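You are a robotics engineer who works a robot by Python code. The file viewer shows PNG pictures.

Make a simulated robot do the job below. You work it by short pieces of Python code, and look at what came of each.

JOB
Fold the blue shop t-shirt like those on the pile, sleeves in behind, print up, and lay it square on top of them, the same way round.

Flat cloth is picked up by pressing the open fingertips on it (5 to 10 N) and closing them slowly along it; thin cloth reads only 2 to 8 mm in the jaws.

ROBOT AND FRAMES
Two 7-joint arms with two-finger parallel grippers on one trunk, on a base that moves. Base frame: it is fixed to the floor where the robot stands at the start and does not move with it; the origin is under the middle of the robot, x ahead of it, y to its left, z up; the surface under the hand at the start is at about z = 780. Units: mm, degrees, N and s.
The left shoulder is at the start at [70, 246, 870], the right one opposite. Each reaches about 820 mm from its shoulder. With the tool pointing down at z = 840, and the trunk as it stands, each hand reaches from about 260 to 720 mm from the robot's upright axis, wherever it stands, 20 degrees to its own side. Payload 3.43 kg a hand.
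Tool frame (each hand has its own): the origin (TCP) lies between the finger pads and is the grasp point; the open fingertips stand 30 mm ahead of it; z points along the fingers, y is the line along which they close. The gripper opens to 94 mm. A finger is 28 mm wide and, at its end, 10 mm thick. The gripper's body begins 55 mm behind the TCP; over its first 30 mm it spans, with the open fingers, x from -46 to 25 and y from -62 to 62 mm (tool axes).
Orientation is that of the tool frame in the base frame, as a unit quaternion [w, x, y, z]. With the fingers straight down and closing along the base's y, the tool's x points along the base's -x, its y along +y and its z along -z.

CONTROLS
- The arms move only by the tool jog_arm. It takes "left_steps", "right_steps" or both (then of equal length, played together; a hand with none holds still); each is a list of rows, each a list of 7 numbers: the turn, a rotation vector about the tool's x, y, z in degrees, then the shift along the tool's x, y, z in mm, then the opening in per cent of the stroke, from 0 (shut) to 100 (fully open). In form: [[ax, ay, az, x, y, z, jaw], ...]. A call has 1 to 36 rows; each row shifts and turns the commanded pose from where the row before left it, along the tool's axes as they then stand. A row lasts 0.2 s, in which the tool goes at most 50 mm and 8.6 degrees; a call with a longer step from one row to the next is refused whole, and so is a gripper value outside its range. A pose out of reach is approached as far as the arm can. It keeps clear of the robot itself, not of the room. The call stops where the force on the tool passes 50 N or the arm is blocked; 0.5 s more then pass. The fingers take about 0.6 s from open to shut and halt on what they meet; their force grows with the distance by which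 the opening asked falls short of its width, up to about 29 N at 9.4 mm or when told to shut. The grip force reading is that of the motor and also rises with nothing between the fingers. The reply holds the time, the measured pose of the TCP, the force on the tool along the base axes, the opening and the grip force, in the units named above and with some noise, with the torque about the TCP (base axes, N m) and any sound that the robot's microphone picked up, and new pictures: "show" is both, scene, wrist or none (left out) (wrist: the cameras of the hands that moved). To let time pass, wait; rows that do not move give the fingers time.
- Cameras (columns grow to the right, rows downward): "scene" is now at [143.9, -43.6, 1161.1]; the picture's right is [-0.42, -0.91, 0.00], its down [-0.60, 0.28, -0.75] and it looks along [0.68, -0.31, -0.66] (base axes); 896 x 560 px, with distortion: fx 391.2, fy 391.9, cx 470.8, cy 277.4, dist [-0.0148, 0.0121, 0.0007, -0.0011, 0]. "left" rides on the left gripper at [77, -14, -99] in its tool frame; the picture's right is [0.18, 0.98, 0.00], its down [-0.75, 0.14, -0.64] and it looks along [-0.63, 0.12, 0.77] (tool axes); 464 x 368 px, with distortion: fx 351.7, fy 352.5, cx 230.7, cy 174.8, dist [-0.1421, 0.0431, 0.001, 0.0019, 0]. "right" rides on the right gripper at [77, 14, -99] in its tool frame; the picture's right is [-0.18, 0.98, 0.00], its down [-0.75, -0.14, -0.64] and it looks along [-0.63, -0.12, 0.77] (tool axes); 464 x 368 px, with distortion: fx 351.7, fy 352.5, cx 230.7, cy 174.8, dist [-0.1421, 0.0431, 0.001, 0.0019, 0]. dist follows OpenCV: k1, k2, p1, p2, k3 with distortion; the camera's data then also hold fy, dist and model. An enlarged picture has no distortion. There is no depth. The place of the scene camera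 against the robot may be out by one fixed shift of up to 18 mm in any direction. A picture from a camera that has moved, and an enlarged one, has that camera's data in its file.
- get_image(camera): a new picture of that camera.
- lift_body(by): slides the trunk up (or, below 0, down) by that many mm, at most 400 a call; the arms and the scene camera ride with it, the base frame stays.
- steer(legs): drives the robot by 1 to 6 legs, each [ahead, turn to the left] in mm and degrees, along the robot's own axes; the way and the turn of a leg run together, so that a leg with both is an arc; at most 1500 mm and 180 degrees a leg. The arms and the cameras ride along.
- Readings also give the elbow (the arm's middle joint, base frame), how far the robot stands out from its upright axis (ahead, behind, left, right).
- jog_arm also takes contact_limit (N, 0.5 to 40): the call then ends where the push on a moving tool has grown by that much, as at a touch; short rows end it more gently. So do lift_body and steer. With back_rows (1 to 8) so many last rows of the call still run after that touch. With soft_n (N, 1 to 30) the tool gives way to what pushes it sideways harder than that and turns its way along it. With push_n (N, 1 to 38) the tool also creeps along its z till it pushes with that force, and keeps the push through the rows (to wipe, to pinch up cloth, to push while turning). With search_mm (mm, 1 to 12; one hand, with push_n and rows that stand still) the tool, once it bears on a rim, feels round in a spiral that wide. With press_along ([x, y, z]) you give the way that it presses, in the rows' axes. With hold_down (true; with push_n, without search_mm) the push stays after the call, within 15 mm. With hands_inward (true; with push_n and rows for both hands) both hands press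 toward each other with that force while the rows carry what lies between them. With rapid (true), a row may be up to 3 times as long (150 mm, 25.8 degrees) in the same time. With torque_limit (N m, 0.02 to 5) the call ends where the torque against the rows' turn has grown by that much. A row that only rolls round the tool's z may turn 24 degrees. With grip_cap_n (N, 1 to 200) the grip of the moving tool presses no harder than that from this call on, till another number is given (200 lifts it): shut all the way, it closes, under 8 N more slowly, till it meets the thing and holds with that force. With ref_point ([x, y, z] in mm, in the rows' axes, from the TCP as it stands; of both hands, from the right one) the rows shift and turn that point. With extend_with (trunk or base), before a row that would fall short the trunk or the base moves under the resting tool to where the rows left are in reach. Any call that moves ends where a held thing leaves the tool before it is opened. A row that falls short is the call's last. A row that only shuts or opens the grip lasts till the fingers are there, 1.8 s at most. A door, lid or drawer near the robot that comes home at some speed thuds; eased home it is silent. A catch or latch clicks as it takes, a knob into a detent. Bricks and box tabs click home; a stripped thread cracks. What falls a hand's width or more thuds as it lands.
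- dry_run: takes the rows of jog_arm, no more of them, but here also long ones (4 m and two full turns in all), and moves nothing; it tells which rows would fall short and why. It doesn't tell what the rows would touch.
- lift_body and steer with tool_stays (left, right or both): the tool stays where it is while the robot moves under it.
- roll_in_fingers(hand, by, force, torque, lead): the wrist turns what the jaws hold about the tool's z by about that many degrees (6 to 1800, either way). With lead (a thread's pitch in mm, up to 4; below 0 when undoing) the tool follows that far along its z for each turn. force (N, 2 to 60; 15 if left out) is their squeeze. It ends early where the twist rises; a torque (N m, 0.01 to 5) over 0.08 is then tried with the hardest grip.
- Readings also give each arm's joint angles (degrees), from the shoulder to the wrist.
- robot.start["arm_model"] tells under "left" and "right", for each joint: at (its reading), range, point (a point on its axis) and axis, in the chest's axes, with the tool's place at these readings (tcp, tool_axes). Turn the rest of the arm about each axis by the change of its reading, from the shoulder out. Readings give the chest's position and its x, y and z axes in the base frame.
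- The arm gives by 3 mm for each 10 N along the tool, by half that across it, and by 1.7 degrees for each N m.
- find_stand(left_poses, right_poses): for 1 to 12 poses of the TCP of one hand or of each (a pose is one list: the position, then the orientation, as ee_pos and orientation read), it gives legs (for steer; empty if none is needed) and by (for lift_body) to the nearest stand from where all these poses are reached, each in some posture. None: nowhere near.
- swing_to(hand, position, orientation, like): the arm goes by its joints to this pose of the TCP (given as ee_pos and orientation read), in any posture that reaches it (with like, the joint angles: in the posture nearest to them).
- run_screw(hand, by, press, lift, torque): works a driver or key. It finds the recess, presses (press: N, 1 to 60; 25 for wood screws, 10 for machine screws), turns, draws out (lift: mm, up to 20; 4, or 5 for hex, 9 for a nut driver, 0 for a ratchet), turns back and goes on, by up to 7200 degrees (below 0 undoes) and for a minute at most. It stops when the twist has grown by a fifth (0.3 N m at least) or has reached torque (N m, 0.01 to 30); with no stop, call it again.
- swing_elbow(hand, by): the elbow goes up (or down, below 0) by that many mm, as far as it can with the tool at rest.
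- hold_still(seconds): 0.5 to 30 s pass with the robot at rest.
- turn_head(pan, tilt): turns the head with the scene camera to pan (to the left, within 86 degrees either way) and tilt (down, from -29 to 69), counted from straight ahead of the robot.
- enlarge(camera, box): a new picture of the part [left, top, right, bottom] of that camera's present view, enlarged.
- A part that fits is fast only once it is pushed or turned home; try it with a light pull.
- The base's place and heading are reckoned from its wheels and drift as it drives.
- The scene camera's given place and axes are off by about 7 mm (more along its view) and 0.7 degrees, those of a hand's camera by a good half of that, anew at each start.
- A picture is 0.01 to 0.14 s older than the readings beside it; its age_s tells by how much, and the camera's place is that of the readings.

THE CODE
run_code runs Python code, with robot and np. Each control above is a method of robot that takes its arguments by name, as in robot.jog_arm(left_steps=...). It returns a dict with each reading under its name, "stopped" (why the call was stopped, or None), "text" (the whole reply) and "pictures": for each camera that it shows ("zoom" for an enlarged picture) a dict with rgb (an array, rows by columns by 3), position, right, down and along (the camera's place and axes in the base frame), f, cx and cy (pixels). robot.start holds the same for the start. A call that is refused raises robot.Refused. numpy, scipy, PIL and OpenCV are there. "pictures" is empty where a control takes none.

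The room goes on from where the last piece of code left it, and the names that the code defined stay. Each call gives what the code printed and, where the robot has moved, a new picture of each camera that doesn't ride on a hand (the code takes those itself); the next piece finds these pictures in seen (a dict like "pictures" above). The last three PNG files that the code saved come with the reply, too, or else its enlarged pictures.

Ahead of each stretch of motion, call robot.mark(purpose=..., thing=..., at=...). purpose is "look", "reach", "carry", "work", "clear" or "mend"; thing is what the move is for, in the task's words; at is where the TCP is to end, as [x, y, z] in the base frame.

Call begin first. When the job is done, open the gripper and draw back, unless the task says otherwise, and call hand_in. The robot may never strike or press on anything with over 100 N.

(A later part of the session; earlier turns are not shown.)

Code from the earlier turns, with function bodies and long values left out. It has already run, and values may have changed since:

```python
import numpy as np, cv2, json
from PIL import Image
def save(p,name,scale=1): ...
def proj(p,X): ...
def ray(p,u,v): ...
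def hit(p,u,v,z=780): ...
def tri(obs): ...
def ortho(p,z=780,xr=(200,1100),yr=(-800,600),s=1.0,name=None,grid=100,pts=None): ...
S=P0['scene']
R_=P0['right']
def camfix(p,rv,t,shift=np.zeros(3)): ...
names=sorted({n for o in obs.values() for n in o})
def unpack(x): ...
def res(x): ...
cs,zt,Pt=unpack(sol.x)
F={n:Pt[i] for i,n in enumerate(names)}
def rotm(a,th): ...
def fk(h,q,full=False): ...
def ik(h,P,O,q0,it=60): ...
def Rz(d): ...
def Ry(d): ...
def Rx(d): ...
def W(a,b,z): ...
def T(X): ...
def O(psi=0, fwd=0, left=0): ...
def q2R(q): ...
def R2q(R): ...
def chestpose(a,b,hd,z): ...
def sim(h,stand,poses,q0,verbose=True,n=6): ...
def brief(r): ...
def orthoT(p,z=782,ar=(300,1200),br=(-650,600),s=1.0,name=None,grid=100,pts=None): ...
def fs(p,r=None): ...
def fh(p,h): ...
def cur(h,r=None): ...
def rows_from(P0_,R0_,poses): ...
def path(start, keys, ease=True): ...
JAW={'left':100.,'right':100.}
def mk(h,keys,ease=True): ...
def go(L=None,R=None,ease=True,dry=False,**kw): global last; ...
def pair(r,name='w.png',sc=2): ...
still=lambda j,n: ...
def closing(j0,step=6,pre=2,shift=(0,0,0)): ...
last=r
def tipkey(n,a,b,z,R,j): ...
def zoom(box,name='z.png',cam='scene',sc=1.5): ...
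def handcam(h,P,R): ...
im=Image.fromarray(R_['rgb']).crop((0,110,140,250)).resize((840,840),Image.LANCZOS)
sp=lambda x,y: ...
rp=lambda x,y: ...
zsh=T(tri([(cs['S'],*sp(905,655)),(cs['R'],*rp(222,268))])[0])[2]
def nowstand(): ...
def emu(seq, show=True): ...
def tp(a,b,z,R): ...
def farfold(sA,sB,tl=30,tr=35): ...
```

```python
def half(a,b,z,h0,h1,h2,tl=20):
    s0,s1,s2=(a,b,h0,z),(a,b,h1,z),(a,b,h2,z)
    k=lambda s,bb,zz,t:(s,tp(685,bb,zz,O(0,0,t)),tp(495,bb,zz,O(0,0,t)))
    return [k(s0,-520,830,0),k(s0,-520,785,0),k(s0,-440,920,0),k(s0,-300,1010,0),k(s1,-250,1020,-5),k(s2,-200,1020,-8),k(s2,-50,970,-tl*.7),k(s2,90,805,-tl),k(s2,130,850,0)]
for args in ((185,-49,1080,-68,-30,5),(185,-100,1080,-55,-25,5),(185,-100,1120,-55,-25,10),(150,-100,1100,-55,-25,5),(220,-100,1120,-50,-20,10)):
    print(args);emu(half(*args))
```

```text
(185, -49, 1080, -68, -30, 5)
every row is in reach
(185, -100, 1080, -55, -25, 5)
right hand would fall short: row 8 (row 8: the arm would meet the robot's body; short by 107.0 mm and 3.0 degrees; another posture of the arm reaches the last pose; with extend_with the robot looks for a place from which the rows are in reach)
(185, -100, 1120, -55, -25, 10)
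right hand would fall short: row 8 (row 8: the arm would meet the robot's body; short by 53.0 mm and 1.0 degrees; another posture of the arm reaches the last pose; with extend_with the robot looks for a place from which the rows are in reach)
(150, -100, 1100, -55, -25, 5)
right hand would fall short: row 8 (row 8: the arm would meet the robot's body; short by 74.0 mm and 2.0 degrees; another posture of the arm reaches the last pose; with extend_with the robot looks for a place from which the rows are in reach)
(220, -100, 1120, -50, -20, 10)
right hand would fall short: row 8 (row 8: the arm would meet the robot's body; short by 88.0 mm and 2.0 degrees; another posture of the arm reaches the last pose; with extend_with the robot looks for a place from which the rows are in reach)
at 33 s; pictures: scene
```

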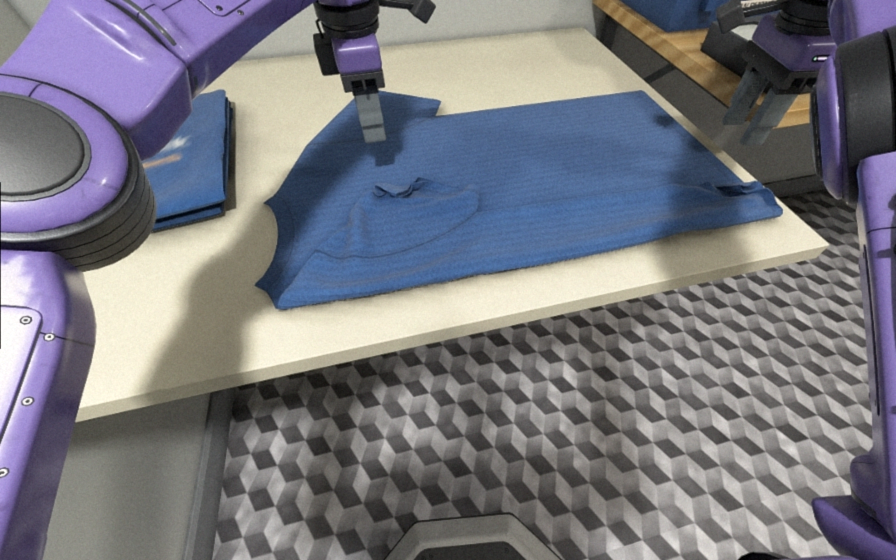

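```python
robot.mark(purpose='reach',thing='far sleeve and far hem corner of the blue t-shirt',at=W(933,-27,812).round(0).tolist())
r=robot.lift_body(by=190);last=r;brief(r)
r=robot.steer(legs=[[100,-12],[141,7]]);last=r;brief(r)
orthoT(fs(r['pictures']['scene']),name='o.png',ar=(300,1200),pts=[T(F[n])-np.array([196*(not n.startswith('tab')),0,0]) for n in names]);
```

```text
t 36.2 stopped None
left T [ 699.   -14.8 1068.9] z [ 0.08  0.   -1.  ] y [-1.   -0.04 -0.08] F [0.1, 0.1, -0.6] w 42.2 g 0.1 q [117.0, 2.0, 60.0, 35.0, 88.0, 114.0, -88.0] elb [ 408.  170. 1199.]
right T [ 570.2 -526.2 1068.4] z [-0.01  0.   -1.  ] y [ 0.98 -0.18 -0.01] F [0.1, 0.6, -0.3] w 42.6 g 0.1 q [126.0, 0.0, -46.0, 47.0, 70.0, -110.0, 94.0] elb [ 308. -319. 1235.]
base T [39. -0.] -9.1 chest [40.7, -5.6, 1080.1] out [700.0, 270.0, 310.0, 490.0]
t 39.3 stopped None
left T [ 923.8 -147.8 1069.5] z [ 0.08 -0.01 -1.  ] y [-0.99  0.06 -0.08] F [0.8, -0.2, 0.2] w 42.2 g 0.1 q [117.0, 2.0, 60.0, 35.0, 88.0, 114.0, -88.0] elb [ 652.   64. 1199.]
right T [ 747.1 -643.5 1069.3] z [-0.  0. -1.] y [ 0.96 -0.27 -0.  ] F [0.2, 0.4, 0.2] w 42.6 g 0.0 q [127.0, 0.0, -46.0, 47.0, 70.0, -109.0, 94.0] elb [ 505. -411. 1237.]
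base T [271. -73.] -14.7 chest [262.2, -97.6, 1080.1] out [700.0, 270.0, 310.0, 490.0]
at 39 s; pictures: scene, o.png
```

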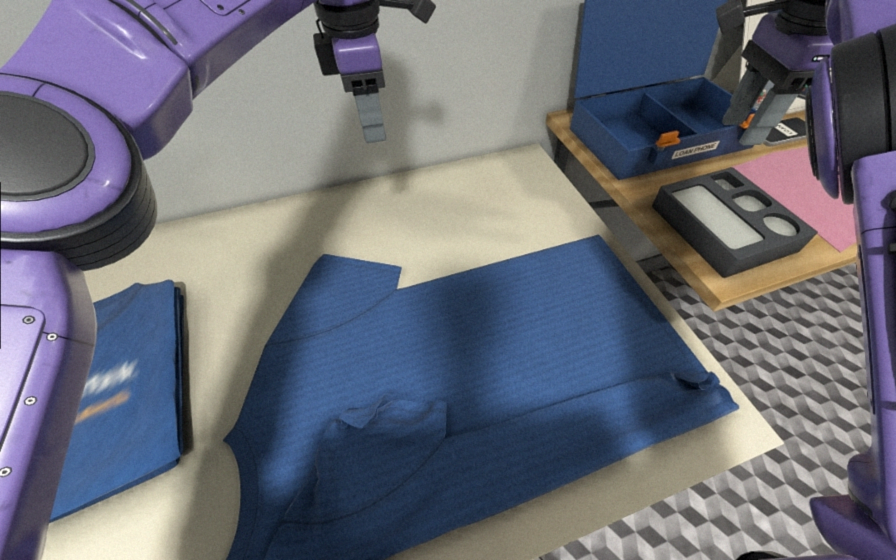

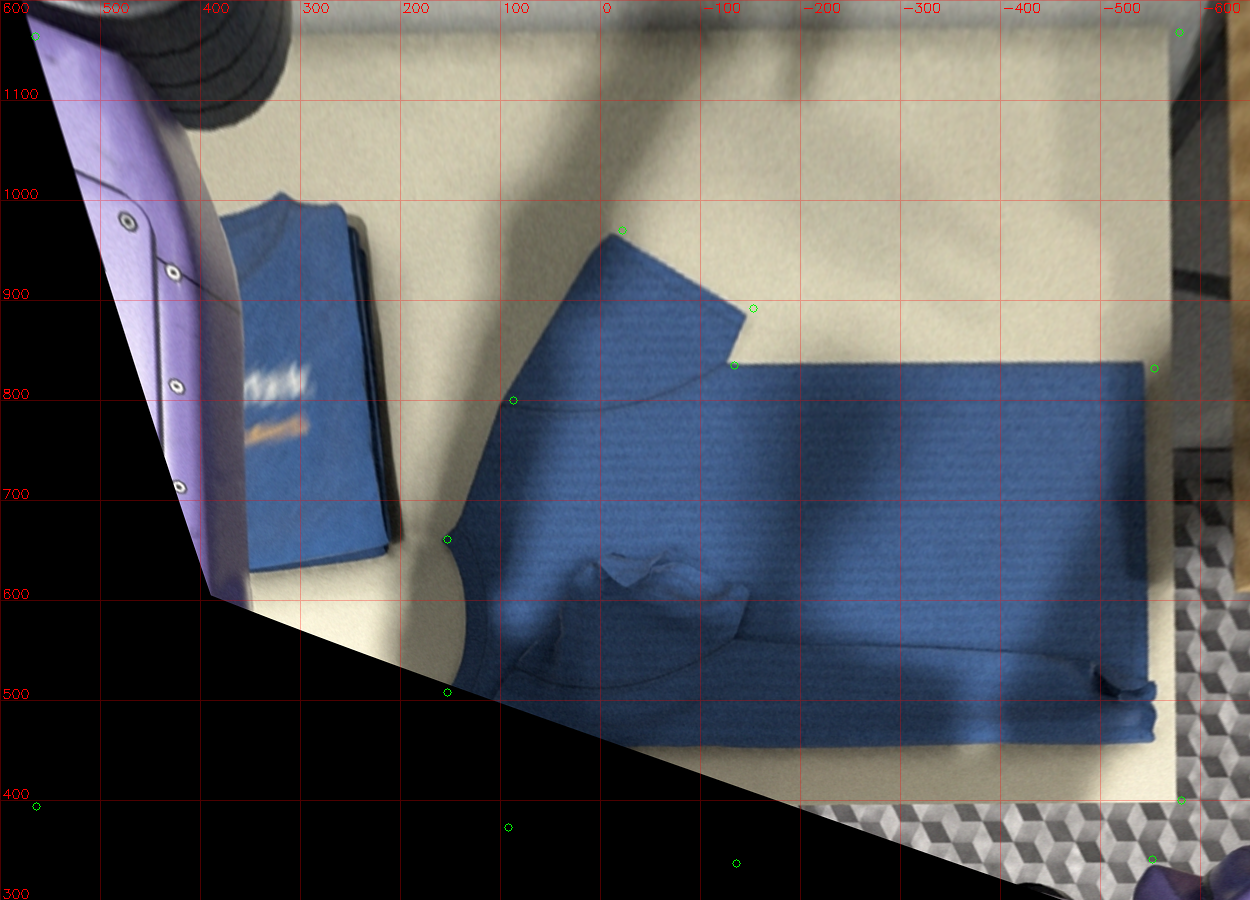

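```python
L=[(5,W(930,-50,950),O(96),48),(5,W(931,-19,838),O(99),50)]
R=[(5,W(795,-530,960),O(-125),48),(5,W(812,-519,838),O(-135),50)]
r=go(L,R,show='wrist');pair(r)
a=orthoT(fh(r['pictures']['left'],'left'),ar=(830,1030),br=(-120,80),s=3,grid=50,pts=[(967,-12)])
b=orthoT(fh(r['pictures']['right'],'right'),ar=(720,920),br=(-620,-420),s=3,grid=50,pts=[(838,-544)])
Image.fromarray(np.hstack([a,b])).save('o.png')
```

```text
left 10 rows; max turn 2.1, max step 35.4
right 10 rows; max turn 3.9, max step 40.3
t 41.8 stopped None
left T [930.3 -19.7 838.2] z [-0. -0. -1.] y [-0.99 -0.16  0.  ] F [0.3, -0.4, 0.3] w 45.2 g 0.1 q [101.0, 28.0, 60.0, 65.0, 85.0, 86.0, -60.0] elb [ 686.  192. 1119.]
right T [ 811.5 -519.   838.1] z [-0. -0. -1.] y [ 0.7  -0.71 -0.  ] F [0.0, 0.6, 0.7] w 45.2 g 0.0 q [111.0, -13.0, -33.0, 59.0, 61.0, -74.0, 119.0] elb [ 554. -349. 1160.]
base T [271. -73.] -14.7 chest [261.6, -97.3, 1080.8] out [720.0, 270.0, 440.0, 350.0]
["left joints allow a turn about the tool's z of: [110.0, -230.0]", "right joints allow a turn about the tool's z of: [50.0, -330.0]"]
at 42 s; pictures: scene, w.png, o.png
```

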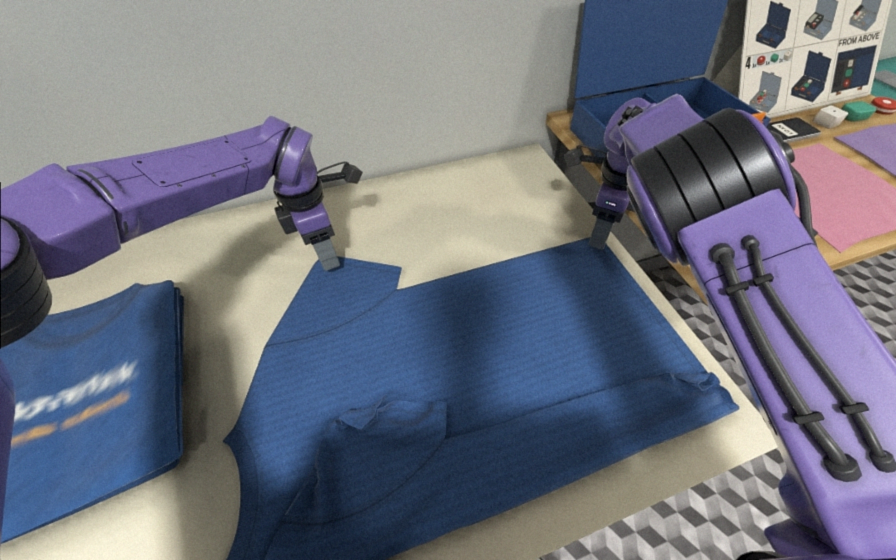

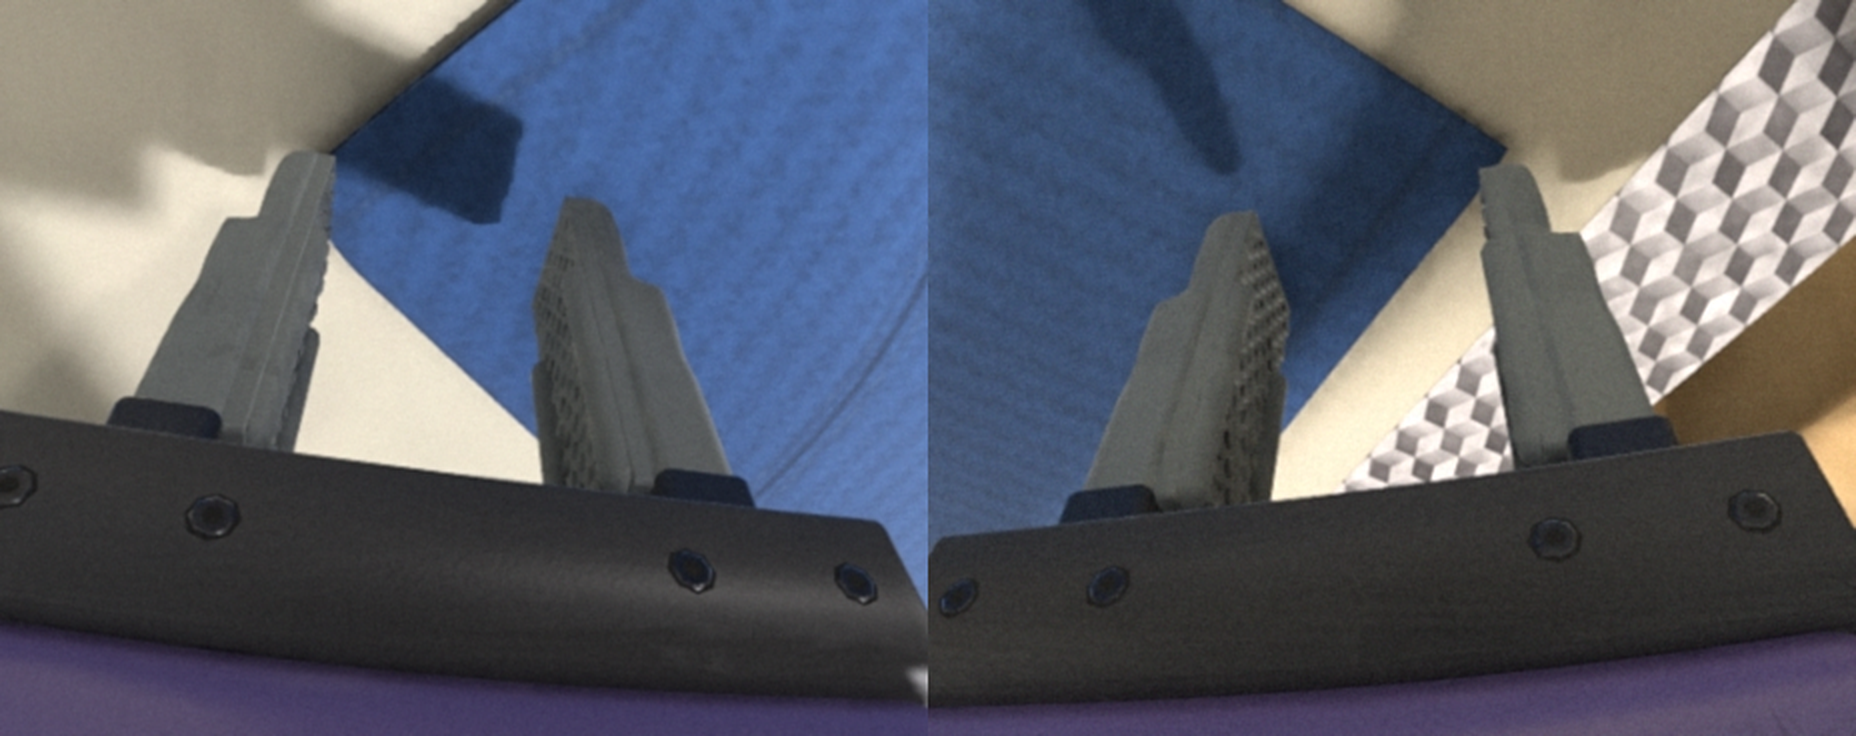

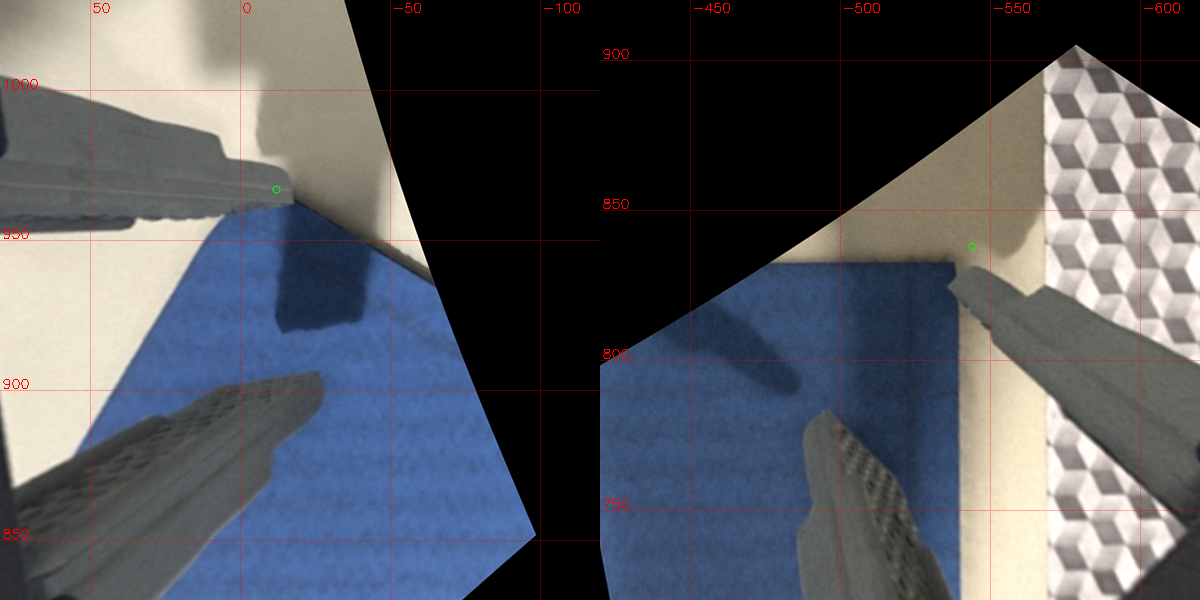

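```python
r=go([(2,W(930,-19,816),O(99),50)],[(2,W(807.5,-514,816),O(-135),50)])
r=robot.jog_arm(left_steps=closing(50,pre=4,shift=(0,20,0)),right_steps=closing(50,pre=4,shift=(0,-20,0)),push_n=7,show='wrist');last=r;JAW.update(left=0,right=0);brief(r);pair(r)
```

```text
left 2 rows; max turn 0.1, max step 11.1
right 2 rows; max turn 0.2, max step 11.5
t 42.8 stopped None
left T [930.2 -18.8 815.7] z [-0. -0. -1.] y [-0.99 -0.16  0.  ] F [0.3, 0.2, 0.5] w 45.2 g 0.1 q [99.0, 28.0, 60.0, 64.0, 85.0, 84.0, -60.0] elb [ 688.  190. 1107.]
right T [ 807.4 -514.1  816.6] z [ 0.01  0.   -1.  ] y [ 0.71 -0.7   0.  ] F [-0.1, 0.3, 0.1] w 45.2 g 0.1 q [109.0, -15.0, -34.0, 61.0, 63.0, -71.0, 116.0] elb [ 556. -342. 1151.]
base T [271. -73.] -14.7 chest [261.8, -97.4, 1080.0] out [710.0, 270.0, 440.0, 350.0]
["left joints allow a turn about the tool's z of: [110.0, -230.0]", "right joints allow a turn about the tool's z of: [50.0, -330.0]"]
t 45.8 stopped None
left T [911.5 -21.8 811.7] z [ 0.01 -0.   -1.  ] y [-0.99 -0.16 -0.01] F [2.7, -0.9, 7.5] w 3.4 g 29.1 q [100.0, 30.0, 60.0, 71.0, 84.0, 82.0, -54.0] elb [ 685.  202. 1110.]
right T [ 794.3 -500.   812.7] z [ 0.01 -0.01 -1.  ] y [ 0.71 -0.7   0.01] F [1.4, -1.4, 6.8] w 2.3 g 26.9 q [112.0, -18.0, -33.0, 68.0, 63.0, -67.0, 113.0] elb [ 555. -326. 1162.]
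base T [271. -73.] -14.7 chest [260.6, -96.7, 1080.1] out [690.0, 270.0, 450.0, 340.0]
["left joints allow a turn about the tool's z of: [110.0, -230.0]", "right joints allow a turn about the tool's z of: [60.0, -340.0]"]
at 46 s; pictures: scene, w.png
```

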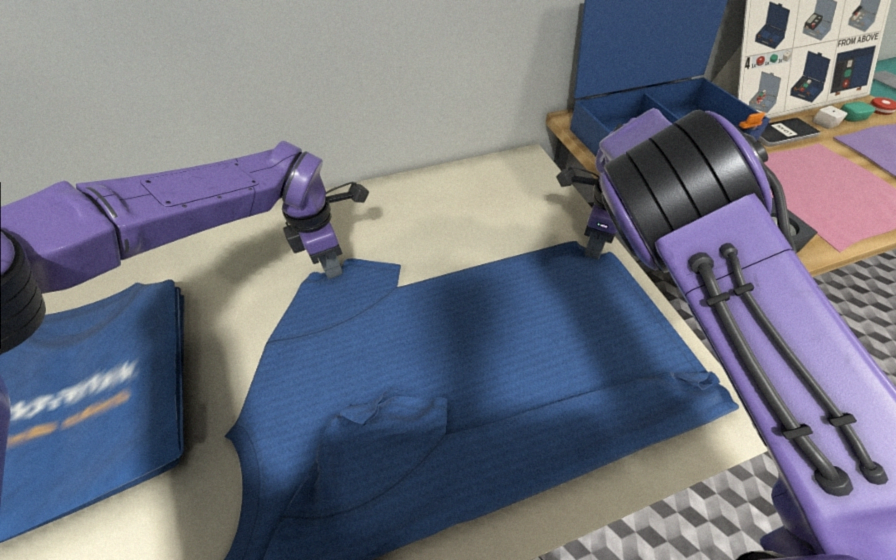

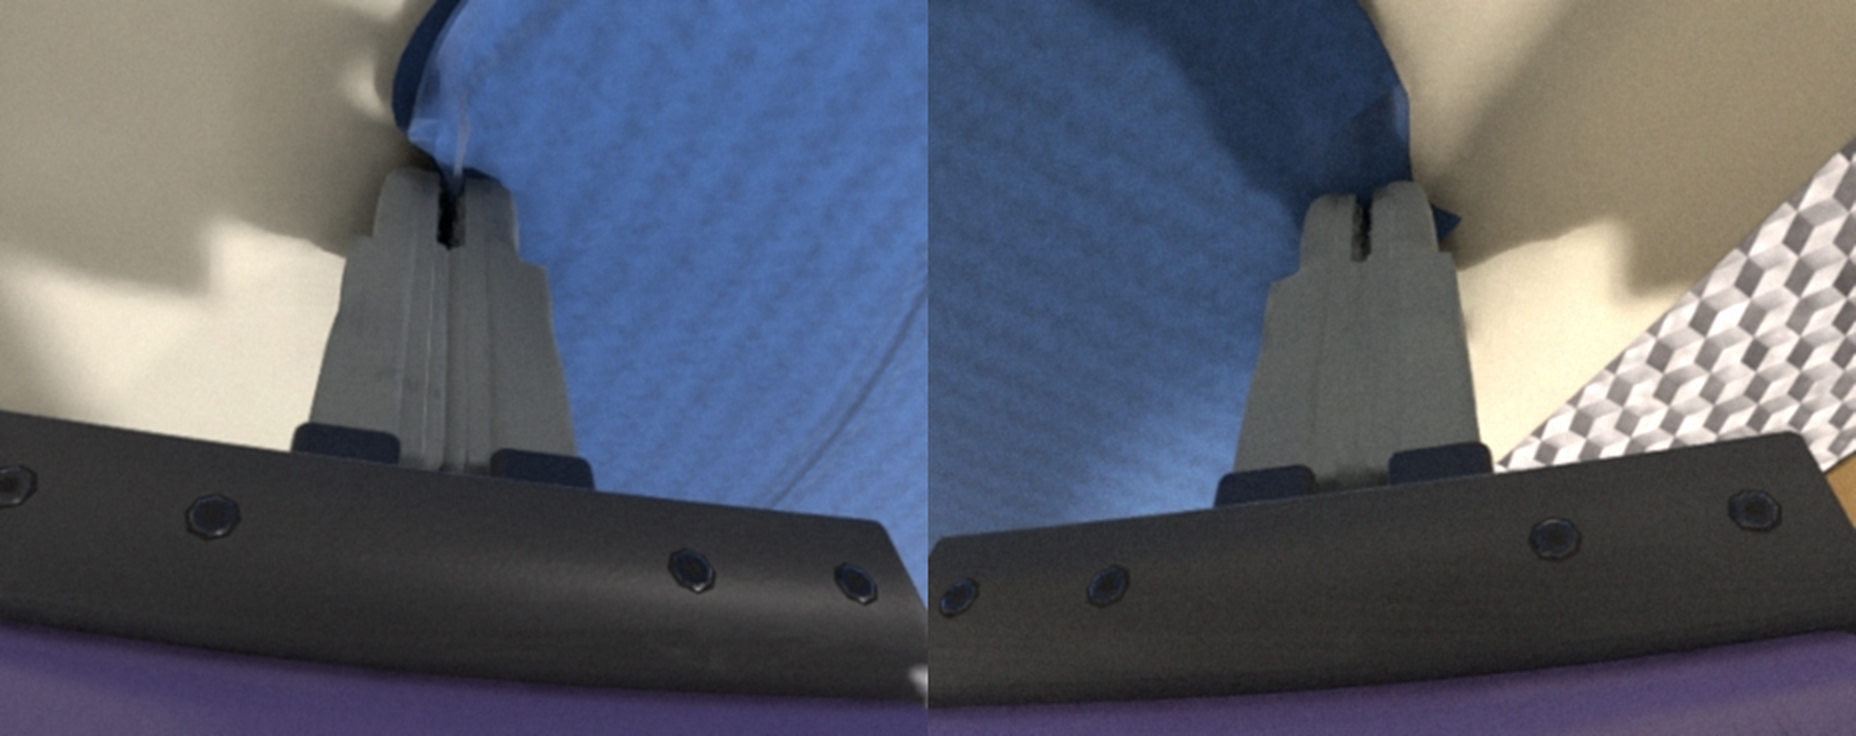

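```python
robot.mark(purpose='work',thing='blue t-shirt: fold the far side in',at=W(560,-24,826).round(0).tolist())
L=[tipkey(3,903,-23,822,O(98,2),0)]
R=[tipkey(3,788,-500,806,O(-129,2),0)]
r=go(L,R,show='wrist');pair(r)
zoom([110,30,330,170],'z1.png','right');zoom([130,20,330,170],'z0.png','left');
```

```text
left 3 rows; max turn 0.6, max step 13.8
right 3 rows; max turn 1.9, max step 8.1
t 47.0 stopped None
left T [901.2 -22.7 848.6] z [ 0.03  0.   -1.  ] y [-0.99 -0.13 -0.03] F [0.3, -0.4, -0.3] w 3.4 g 29.3 q [105.0, 33.0, 59.0, 77.0, 83.0, 84.0, -54.0] elb [ 679.  214. 1134.]
right T [ 785.9 -499.7  832.1] z [ 0.03  0.01 -1.  ] y [ 0.78 -0.63  0.02] F [0.2, -0.1, -0.2] w 2.3 g 26.3 q [118.0, -16.0, -27.0, 73.0, 58.0, -64.0, 106.0] elb [ 544. -332. 1191.]
base T [271. -73.] -14.7 chest [261.6, -97.2, 1081.0] out [670.0, 270.0, 460.0, 340.0]
["left joints allow a turn about the tool's z of: [110.0, -230.0]", "right joints allow a turn about the tool's z of: [60.0, -330.0]"]
at 47 s; pictures: scene, w.png, z1.png, z0.png
```

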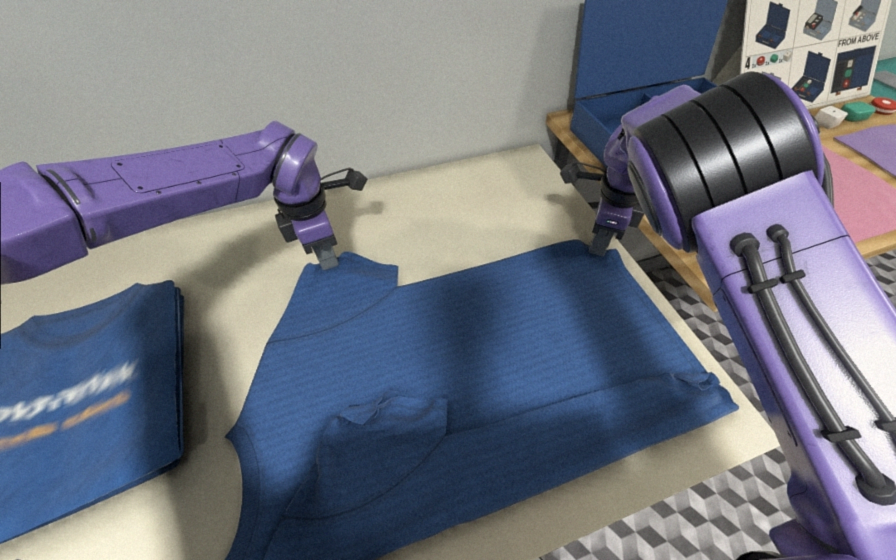

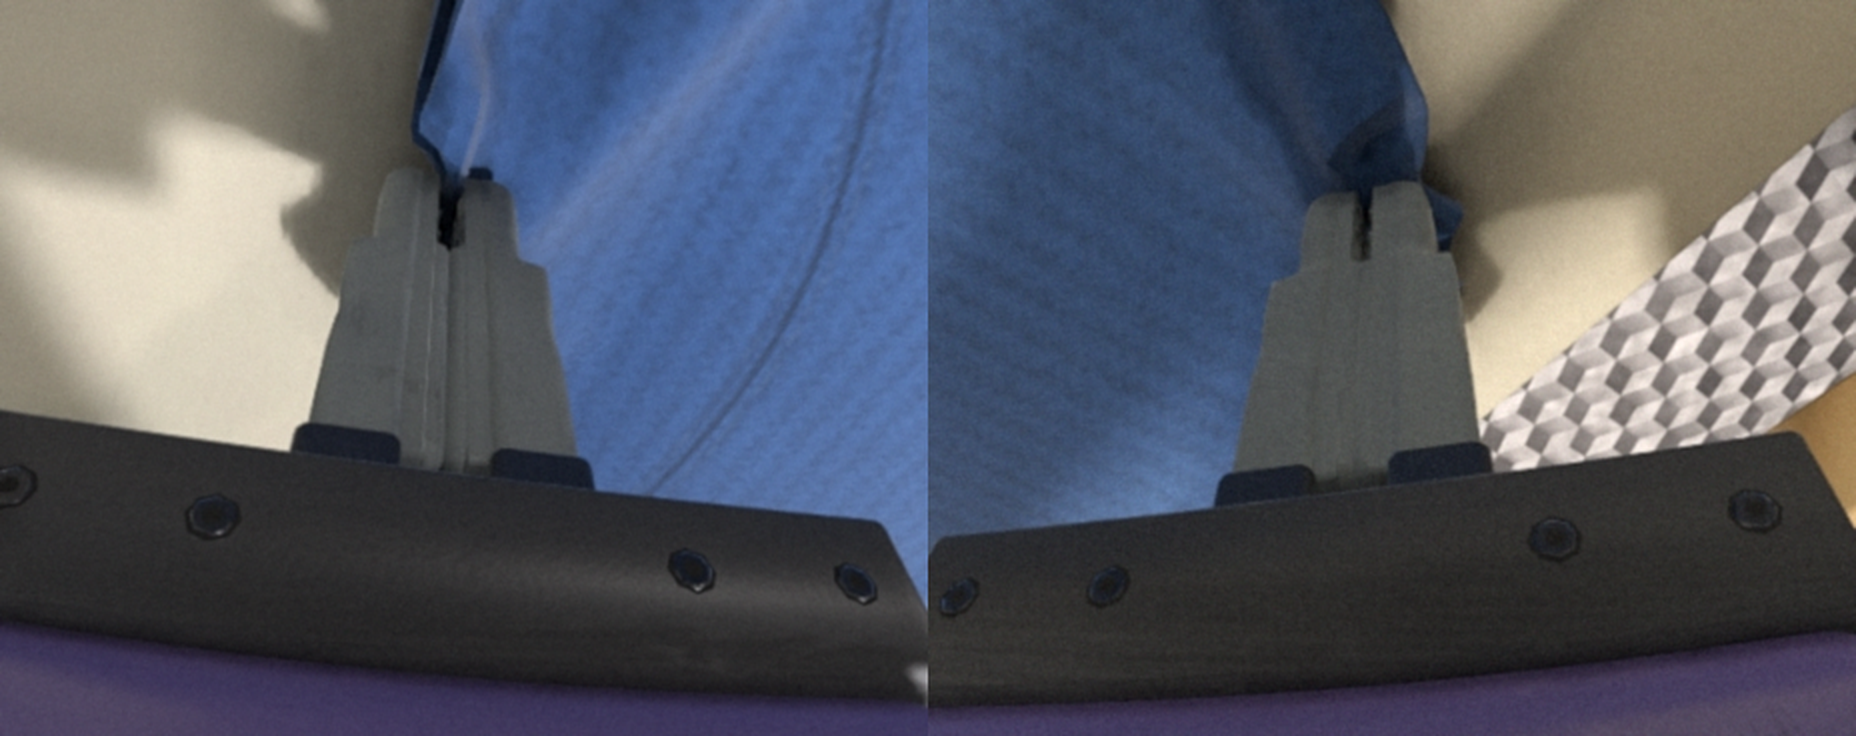

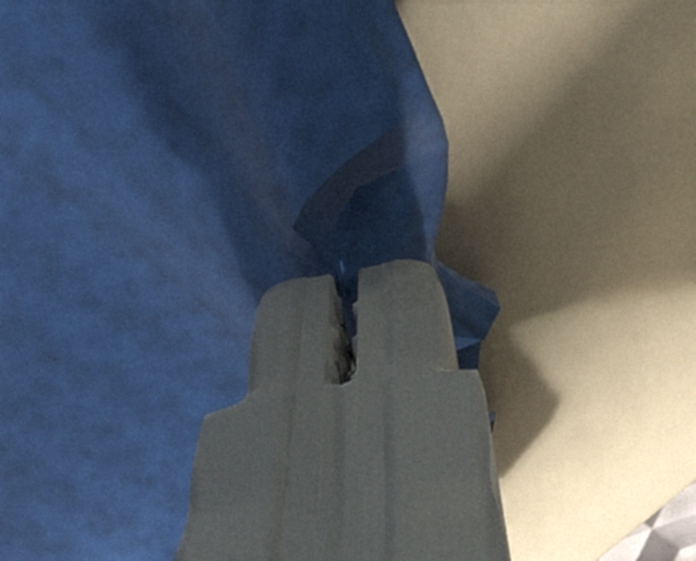

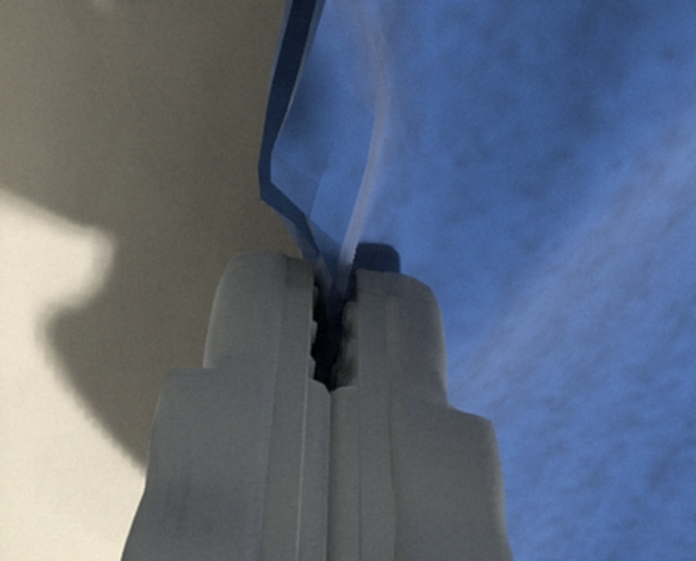

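```python
L=[tipkey(3,865,-27,885,O(96,6),0),tipkey(4,792,-32,932,O(96,12),0)]
R=[tipkey(3,777,-503,826,O(-115,6),0),tipkey(4,764,-508,838,O(-98,12),0)]
r=go(L,R)
r=robot.steer(legs=[[-85,0]]);last=r;brief(r)
orthoT(fs(r['pictures']['scene']),name='o.png',ar=(300,1100));
L=[tipkey(4,620,-20,890,O(86,25),0),tipkey(5,565,-22,802,O(82,35),0)]
R=[tipkey(4,678,-494,825,O(-72,28),0),tipkey(5,674,-498,800,O(-55,45),0)]
go(L,R,dry=True);
```

```text
left 7 rows; max turn 1.6, max step 28.0
right 7 rows; max turn 4.9, max step 10.5
t 49.1 stopped None
left T [785.5 -32.8 960.7] z [ 0.21  0.   -0.98] y [-0.97 -0.11 -0.21] F [0.0, -0.5, 0.2] w 3.4 g 29.0 q [126.0, 44.0, 61.0, 113.0, 74.0, 90.0, -33.0] elb [ 631.  278. 1202.]
right T [ 758.7 -507.6  866.7] z [ 0.21  0.   -0.98] y [ 0.97 -0.14  0.21] F [0.8, 0.4, -0.5] w 2.3 g 26.2 q [135.0, -6.0, -15.0, 91.0, 43.0, -43.0, 65.0] elb [ 499. -364. 1262.]
base T [271. -73.] -14.7 chest [262.2, -97.5, 1079.4] out [620.0, 270.0, 500.0, 360.0]
["left joints allow a turn about the tool's z of: [140.0, -210.0]", "right joints allow a turn about the tool's z of: [110.0, -310.0]"]
t 51.0 stopped None
left T [706.3 -12.8 960.1] z [ 0.21  0.   -0.98] y [-0.97 -0.11 -0.21] F [0.1, -0.5, -0.2] w 3.4 g 29.1 q [126.0, 44.0, 61.0, 113.0, 74.0, 90.0, -34.0] elb [ 552.  298. 1201.]
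right T [ 677.8 -488.3  866.7] z [ 0.21  0.   -0.98] y [ 0.97 -0.14  0.21] F [0.9, 0.8, -0.1] w 2.3 g 26.5 q [135.0, -6.0, -15.0, 91.0, 43.0, -44.0, 65.0] elb [ 418. -344. 1262.]
base T [188. -51.] -15.1 chest [184.5, -68.8, 1079.3] out [620.0, 270.0, 500.0, 360.0]
left 9 rows; max turn 4.1, max step 30.8
right 9 rows; max turn 7.6, max step 7.3
left hand would fall short: row 7, 8, 9 (row 7: joint 4 at its end (1 is at the shoulder); short by 20.0 mm and 2.0 degrees; the last pose is in reach with the trunk moved by 50.0 mm; with extend_with the robot looks for a place from which the rows are in reach)
at 52 s; pictures: scene, o.png
```

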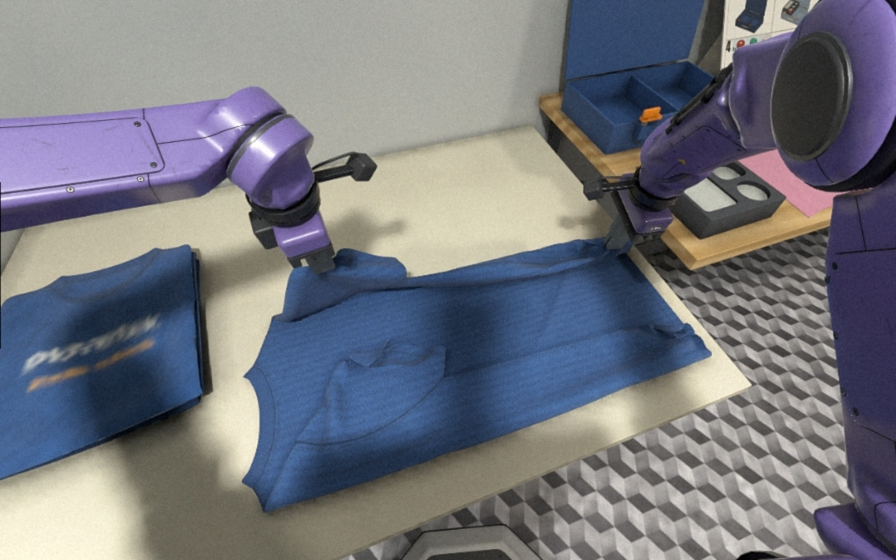

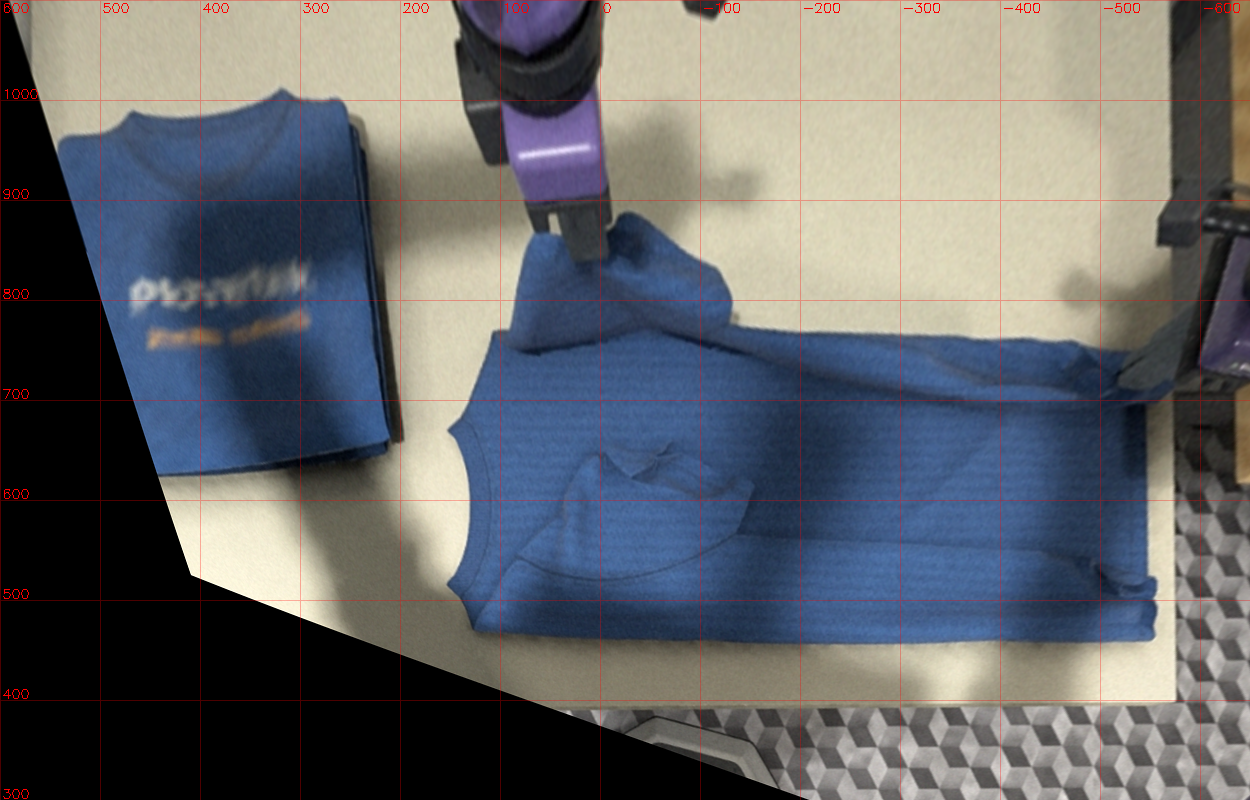

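```python
for tl in (28,24,20,15):
    L=[tipkey(4,622,-20,890,O(86,min(18,tl)),0),tipkey(5,567,-22,804,O(82,tl),0)]
    R=[tipkey(4,678,-494,825,O(-72,28),0),tipkey(5,676,-498,800,O(-55,45),0)]
    if 'every row' in go(L,R,dry=True)['text']: break
print(tl)
r=go(L,R,show='both');pair(r)
orthoT(fs(r['pictures']['scene']),name='o.png',ar=(300,1100));
```

```text
left 9 rows; max turn 2.9, max step 28.9
right 9 rows; max turn 7.6, max step 7.2
every row is in reach
28
left 9 rows; max turn 2.9, max step 28.9
right 9 rows; max turn 7.6, max step 7.2
t 55.1 stopped None
left T [552.5 -22.8 831.2] z [ 0.47  0.   -0.89] y [-0.88  0.14 -0.46] F [-0.2, -0.7, 0.3] w 3.4 g 29.2 q [119.0, 30.0, 50.0, 144.0, 36.0, 87.0, 9.0] elb [ 584.  227. 1189.]
right T [ 653.6 -498.7  822.5] z [ 0.71 -0.   -0.71] y [0.58 0.57 0.58] F [2.1, 1.2, 0.1] w 1.9 g 26.0 q [136.0, 44.0, 7.0, 113.0, 1.0, 16.0, -8.0] elb [ 302. -542. 1210.]
base T [188. -51.] -15.1 chest [183.4, -68.5, 1079.4] out [600.0, 270.0, 440.0, 520.0]
["left joints allow a turn about the tool's z of: [220.0, -260.0]", "right joints allow a turn about the tool's z of: [260.0, -260.0]"]
at 55 s; pictures: scene, w.png, o.png
```

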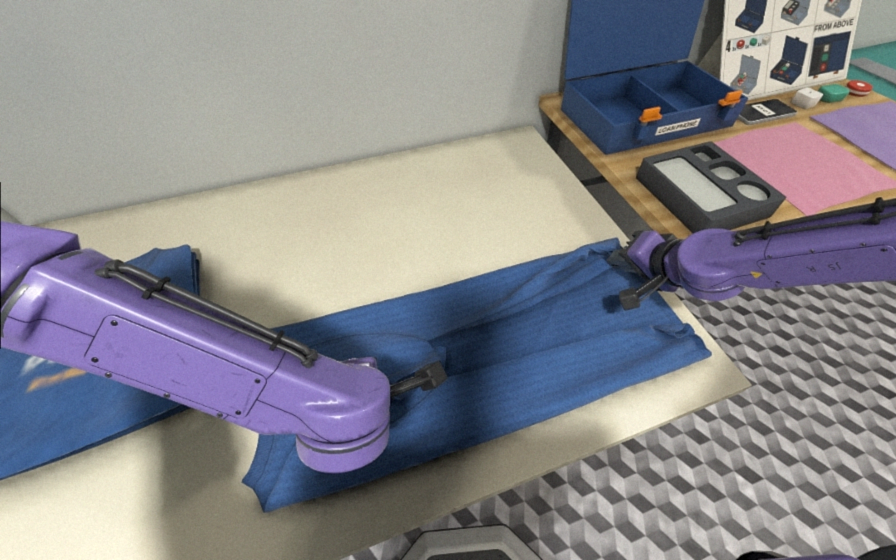

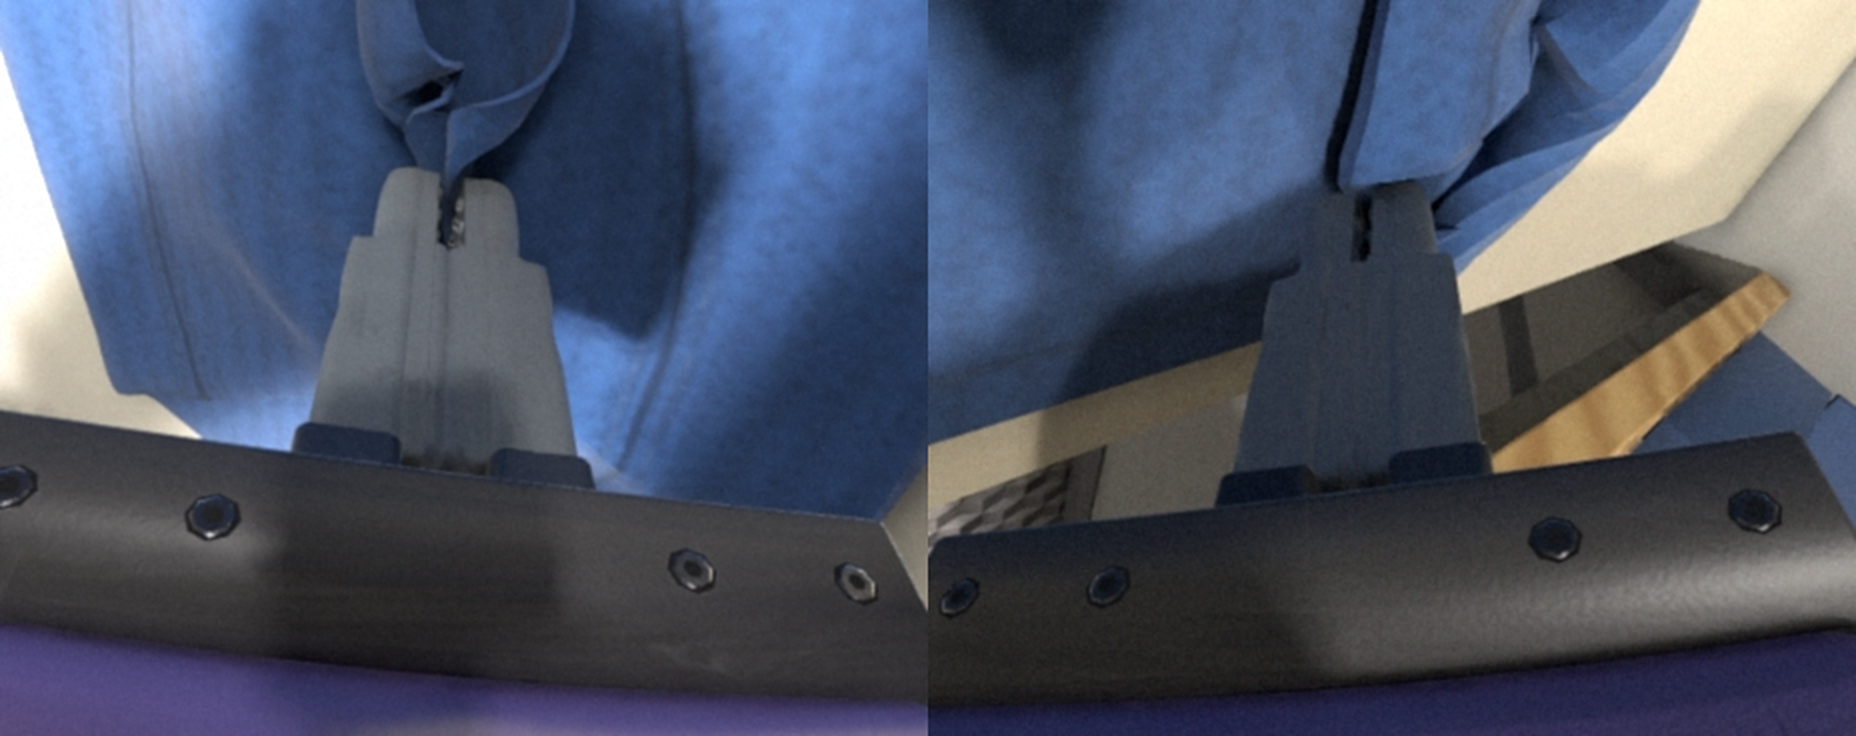

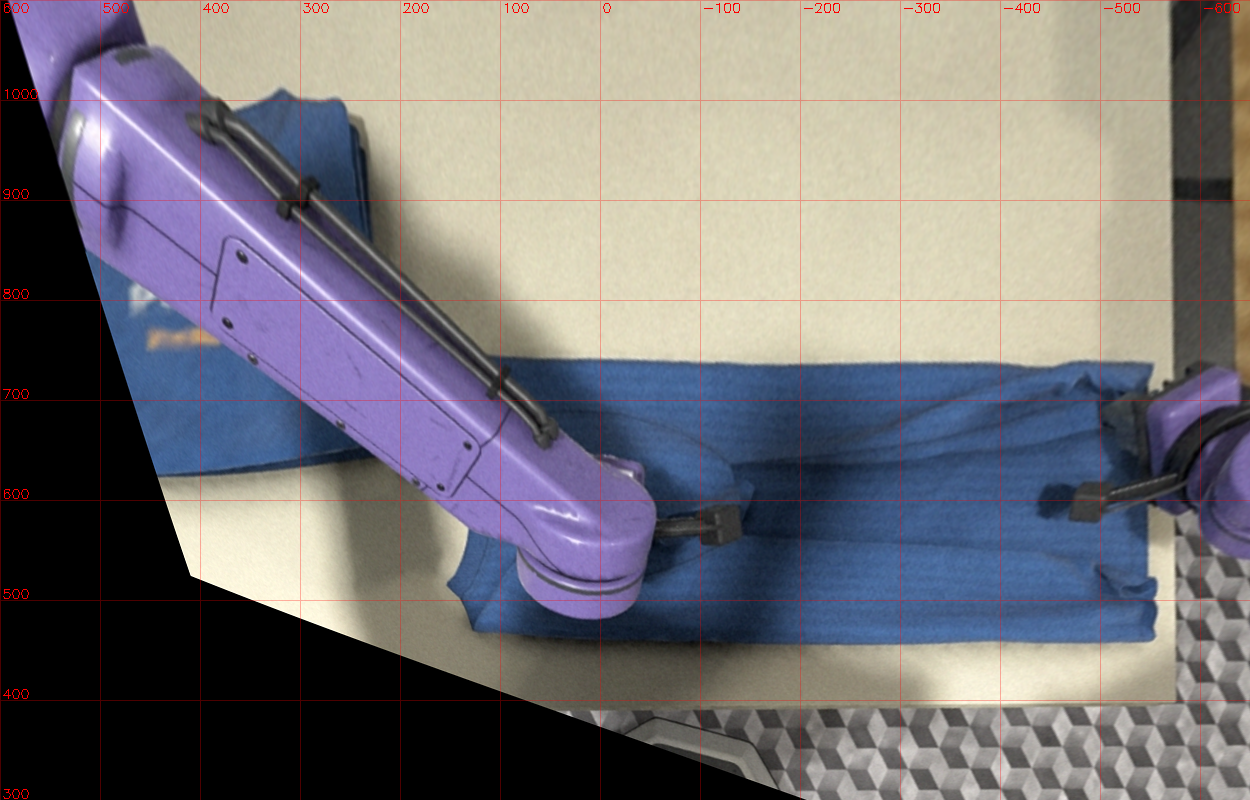

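```python
zoom([430,215,720,395],'z0.png');zoom([150,0,464,200],'z1.png','right');
```

```text
at 55 s; pictures: z0.png, z1.png
```

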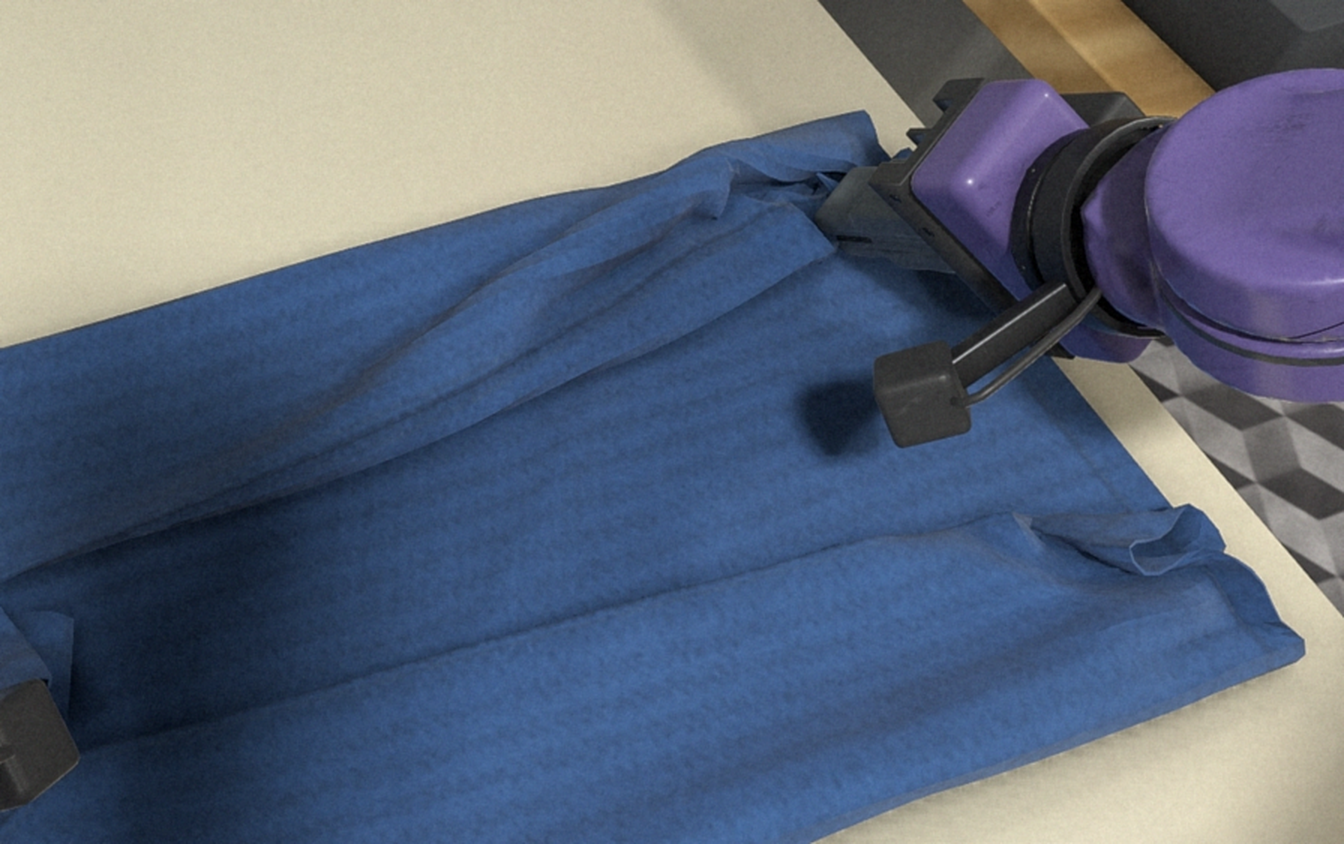

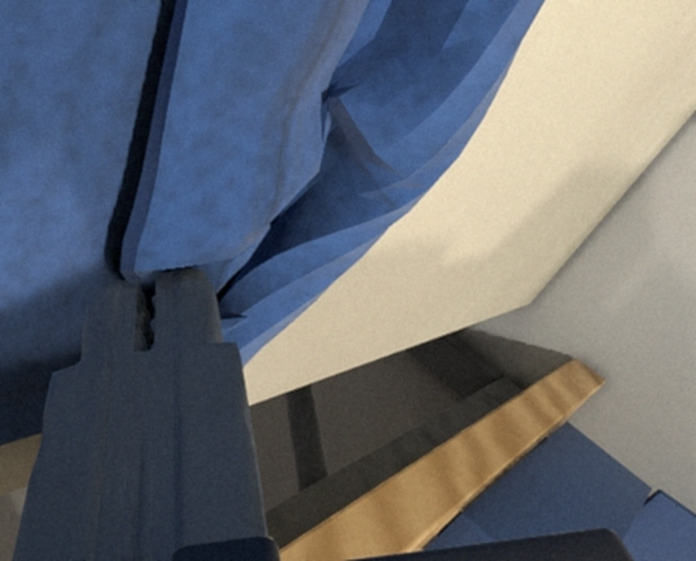

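```python
r=go(None,[tipkey(4,654,-501,803,O(-55,45),0)],show='both')
zoom([430,215,720,395],'z0.png');zoom([150,0,464,200],'z1.png','right');
orthoT(fs(r['pictures']['scene']),name='o.png',ar=(400,800),br=(-620,0),s=2,grid=50);
```

```text
right 4 rows; max turn 0.0, max step 5.2
t 56.3 stopped None
left T [552.7 -22.9 830.9] z [ 0.47  0.   -0.89] y [-0.88  0.14 -0.46] F [-0.4, -0.6, 0.2] w 3.4 g 29.2 q [118.0, 30.0, 50.0, 144.0, 36.0, 87.0, 9.0] elb [ 584.  227. 1188.]
right T [ 633.2 -500.3  823.7] z [ 0.71 -0.   -0.71] y [0.58 0.57 0.58] F [2.2, 0.9, 0.1] w 1.9 g 25.8 q [140.0, 47.0, 4.0, 116.0, -1.0, 17.0, -9.0] elb [ 285. -549. 1212.]
base T [188. -51.] -15.1 chest [183.3, -68.5, 1079.4] out [580.0, 270.0, 440.0, 540.0]
["right joints allow a turn about the tool's z of: [260.0, -260.0]"]
at 56 s; pictures: scene, z0.png, z1.png, o.png
```

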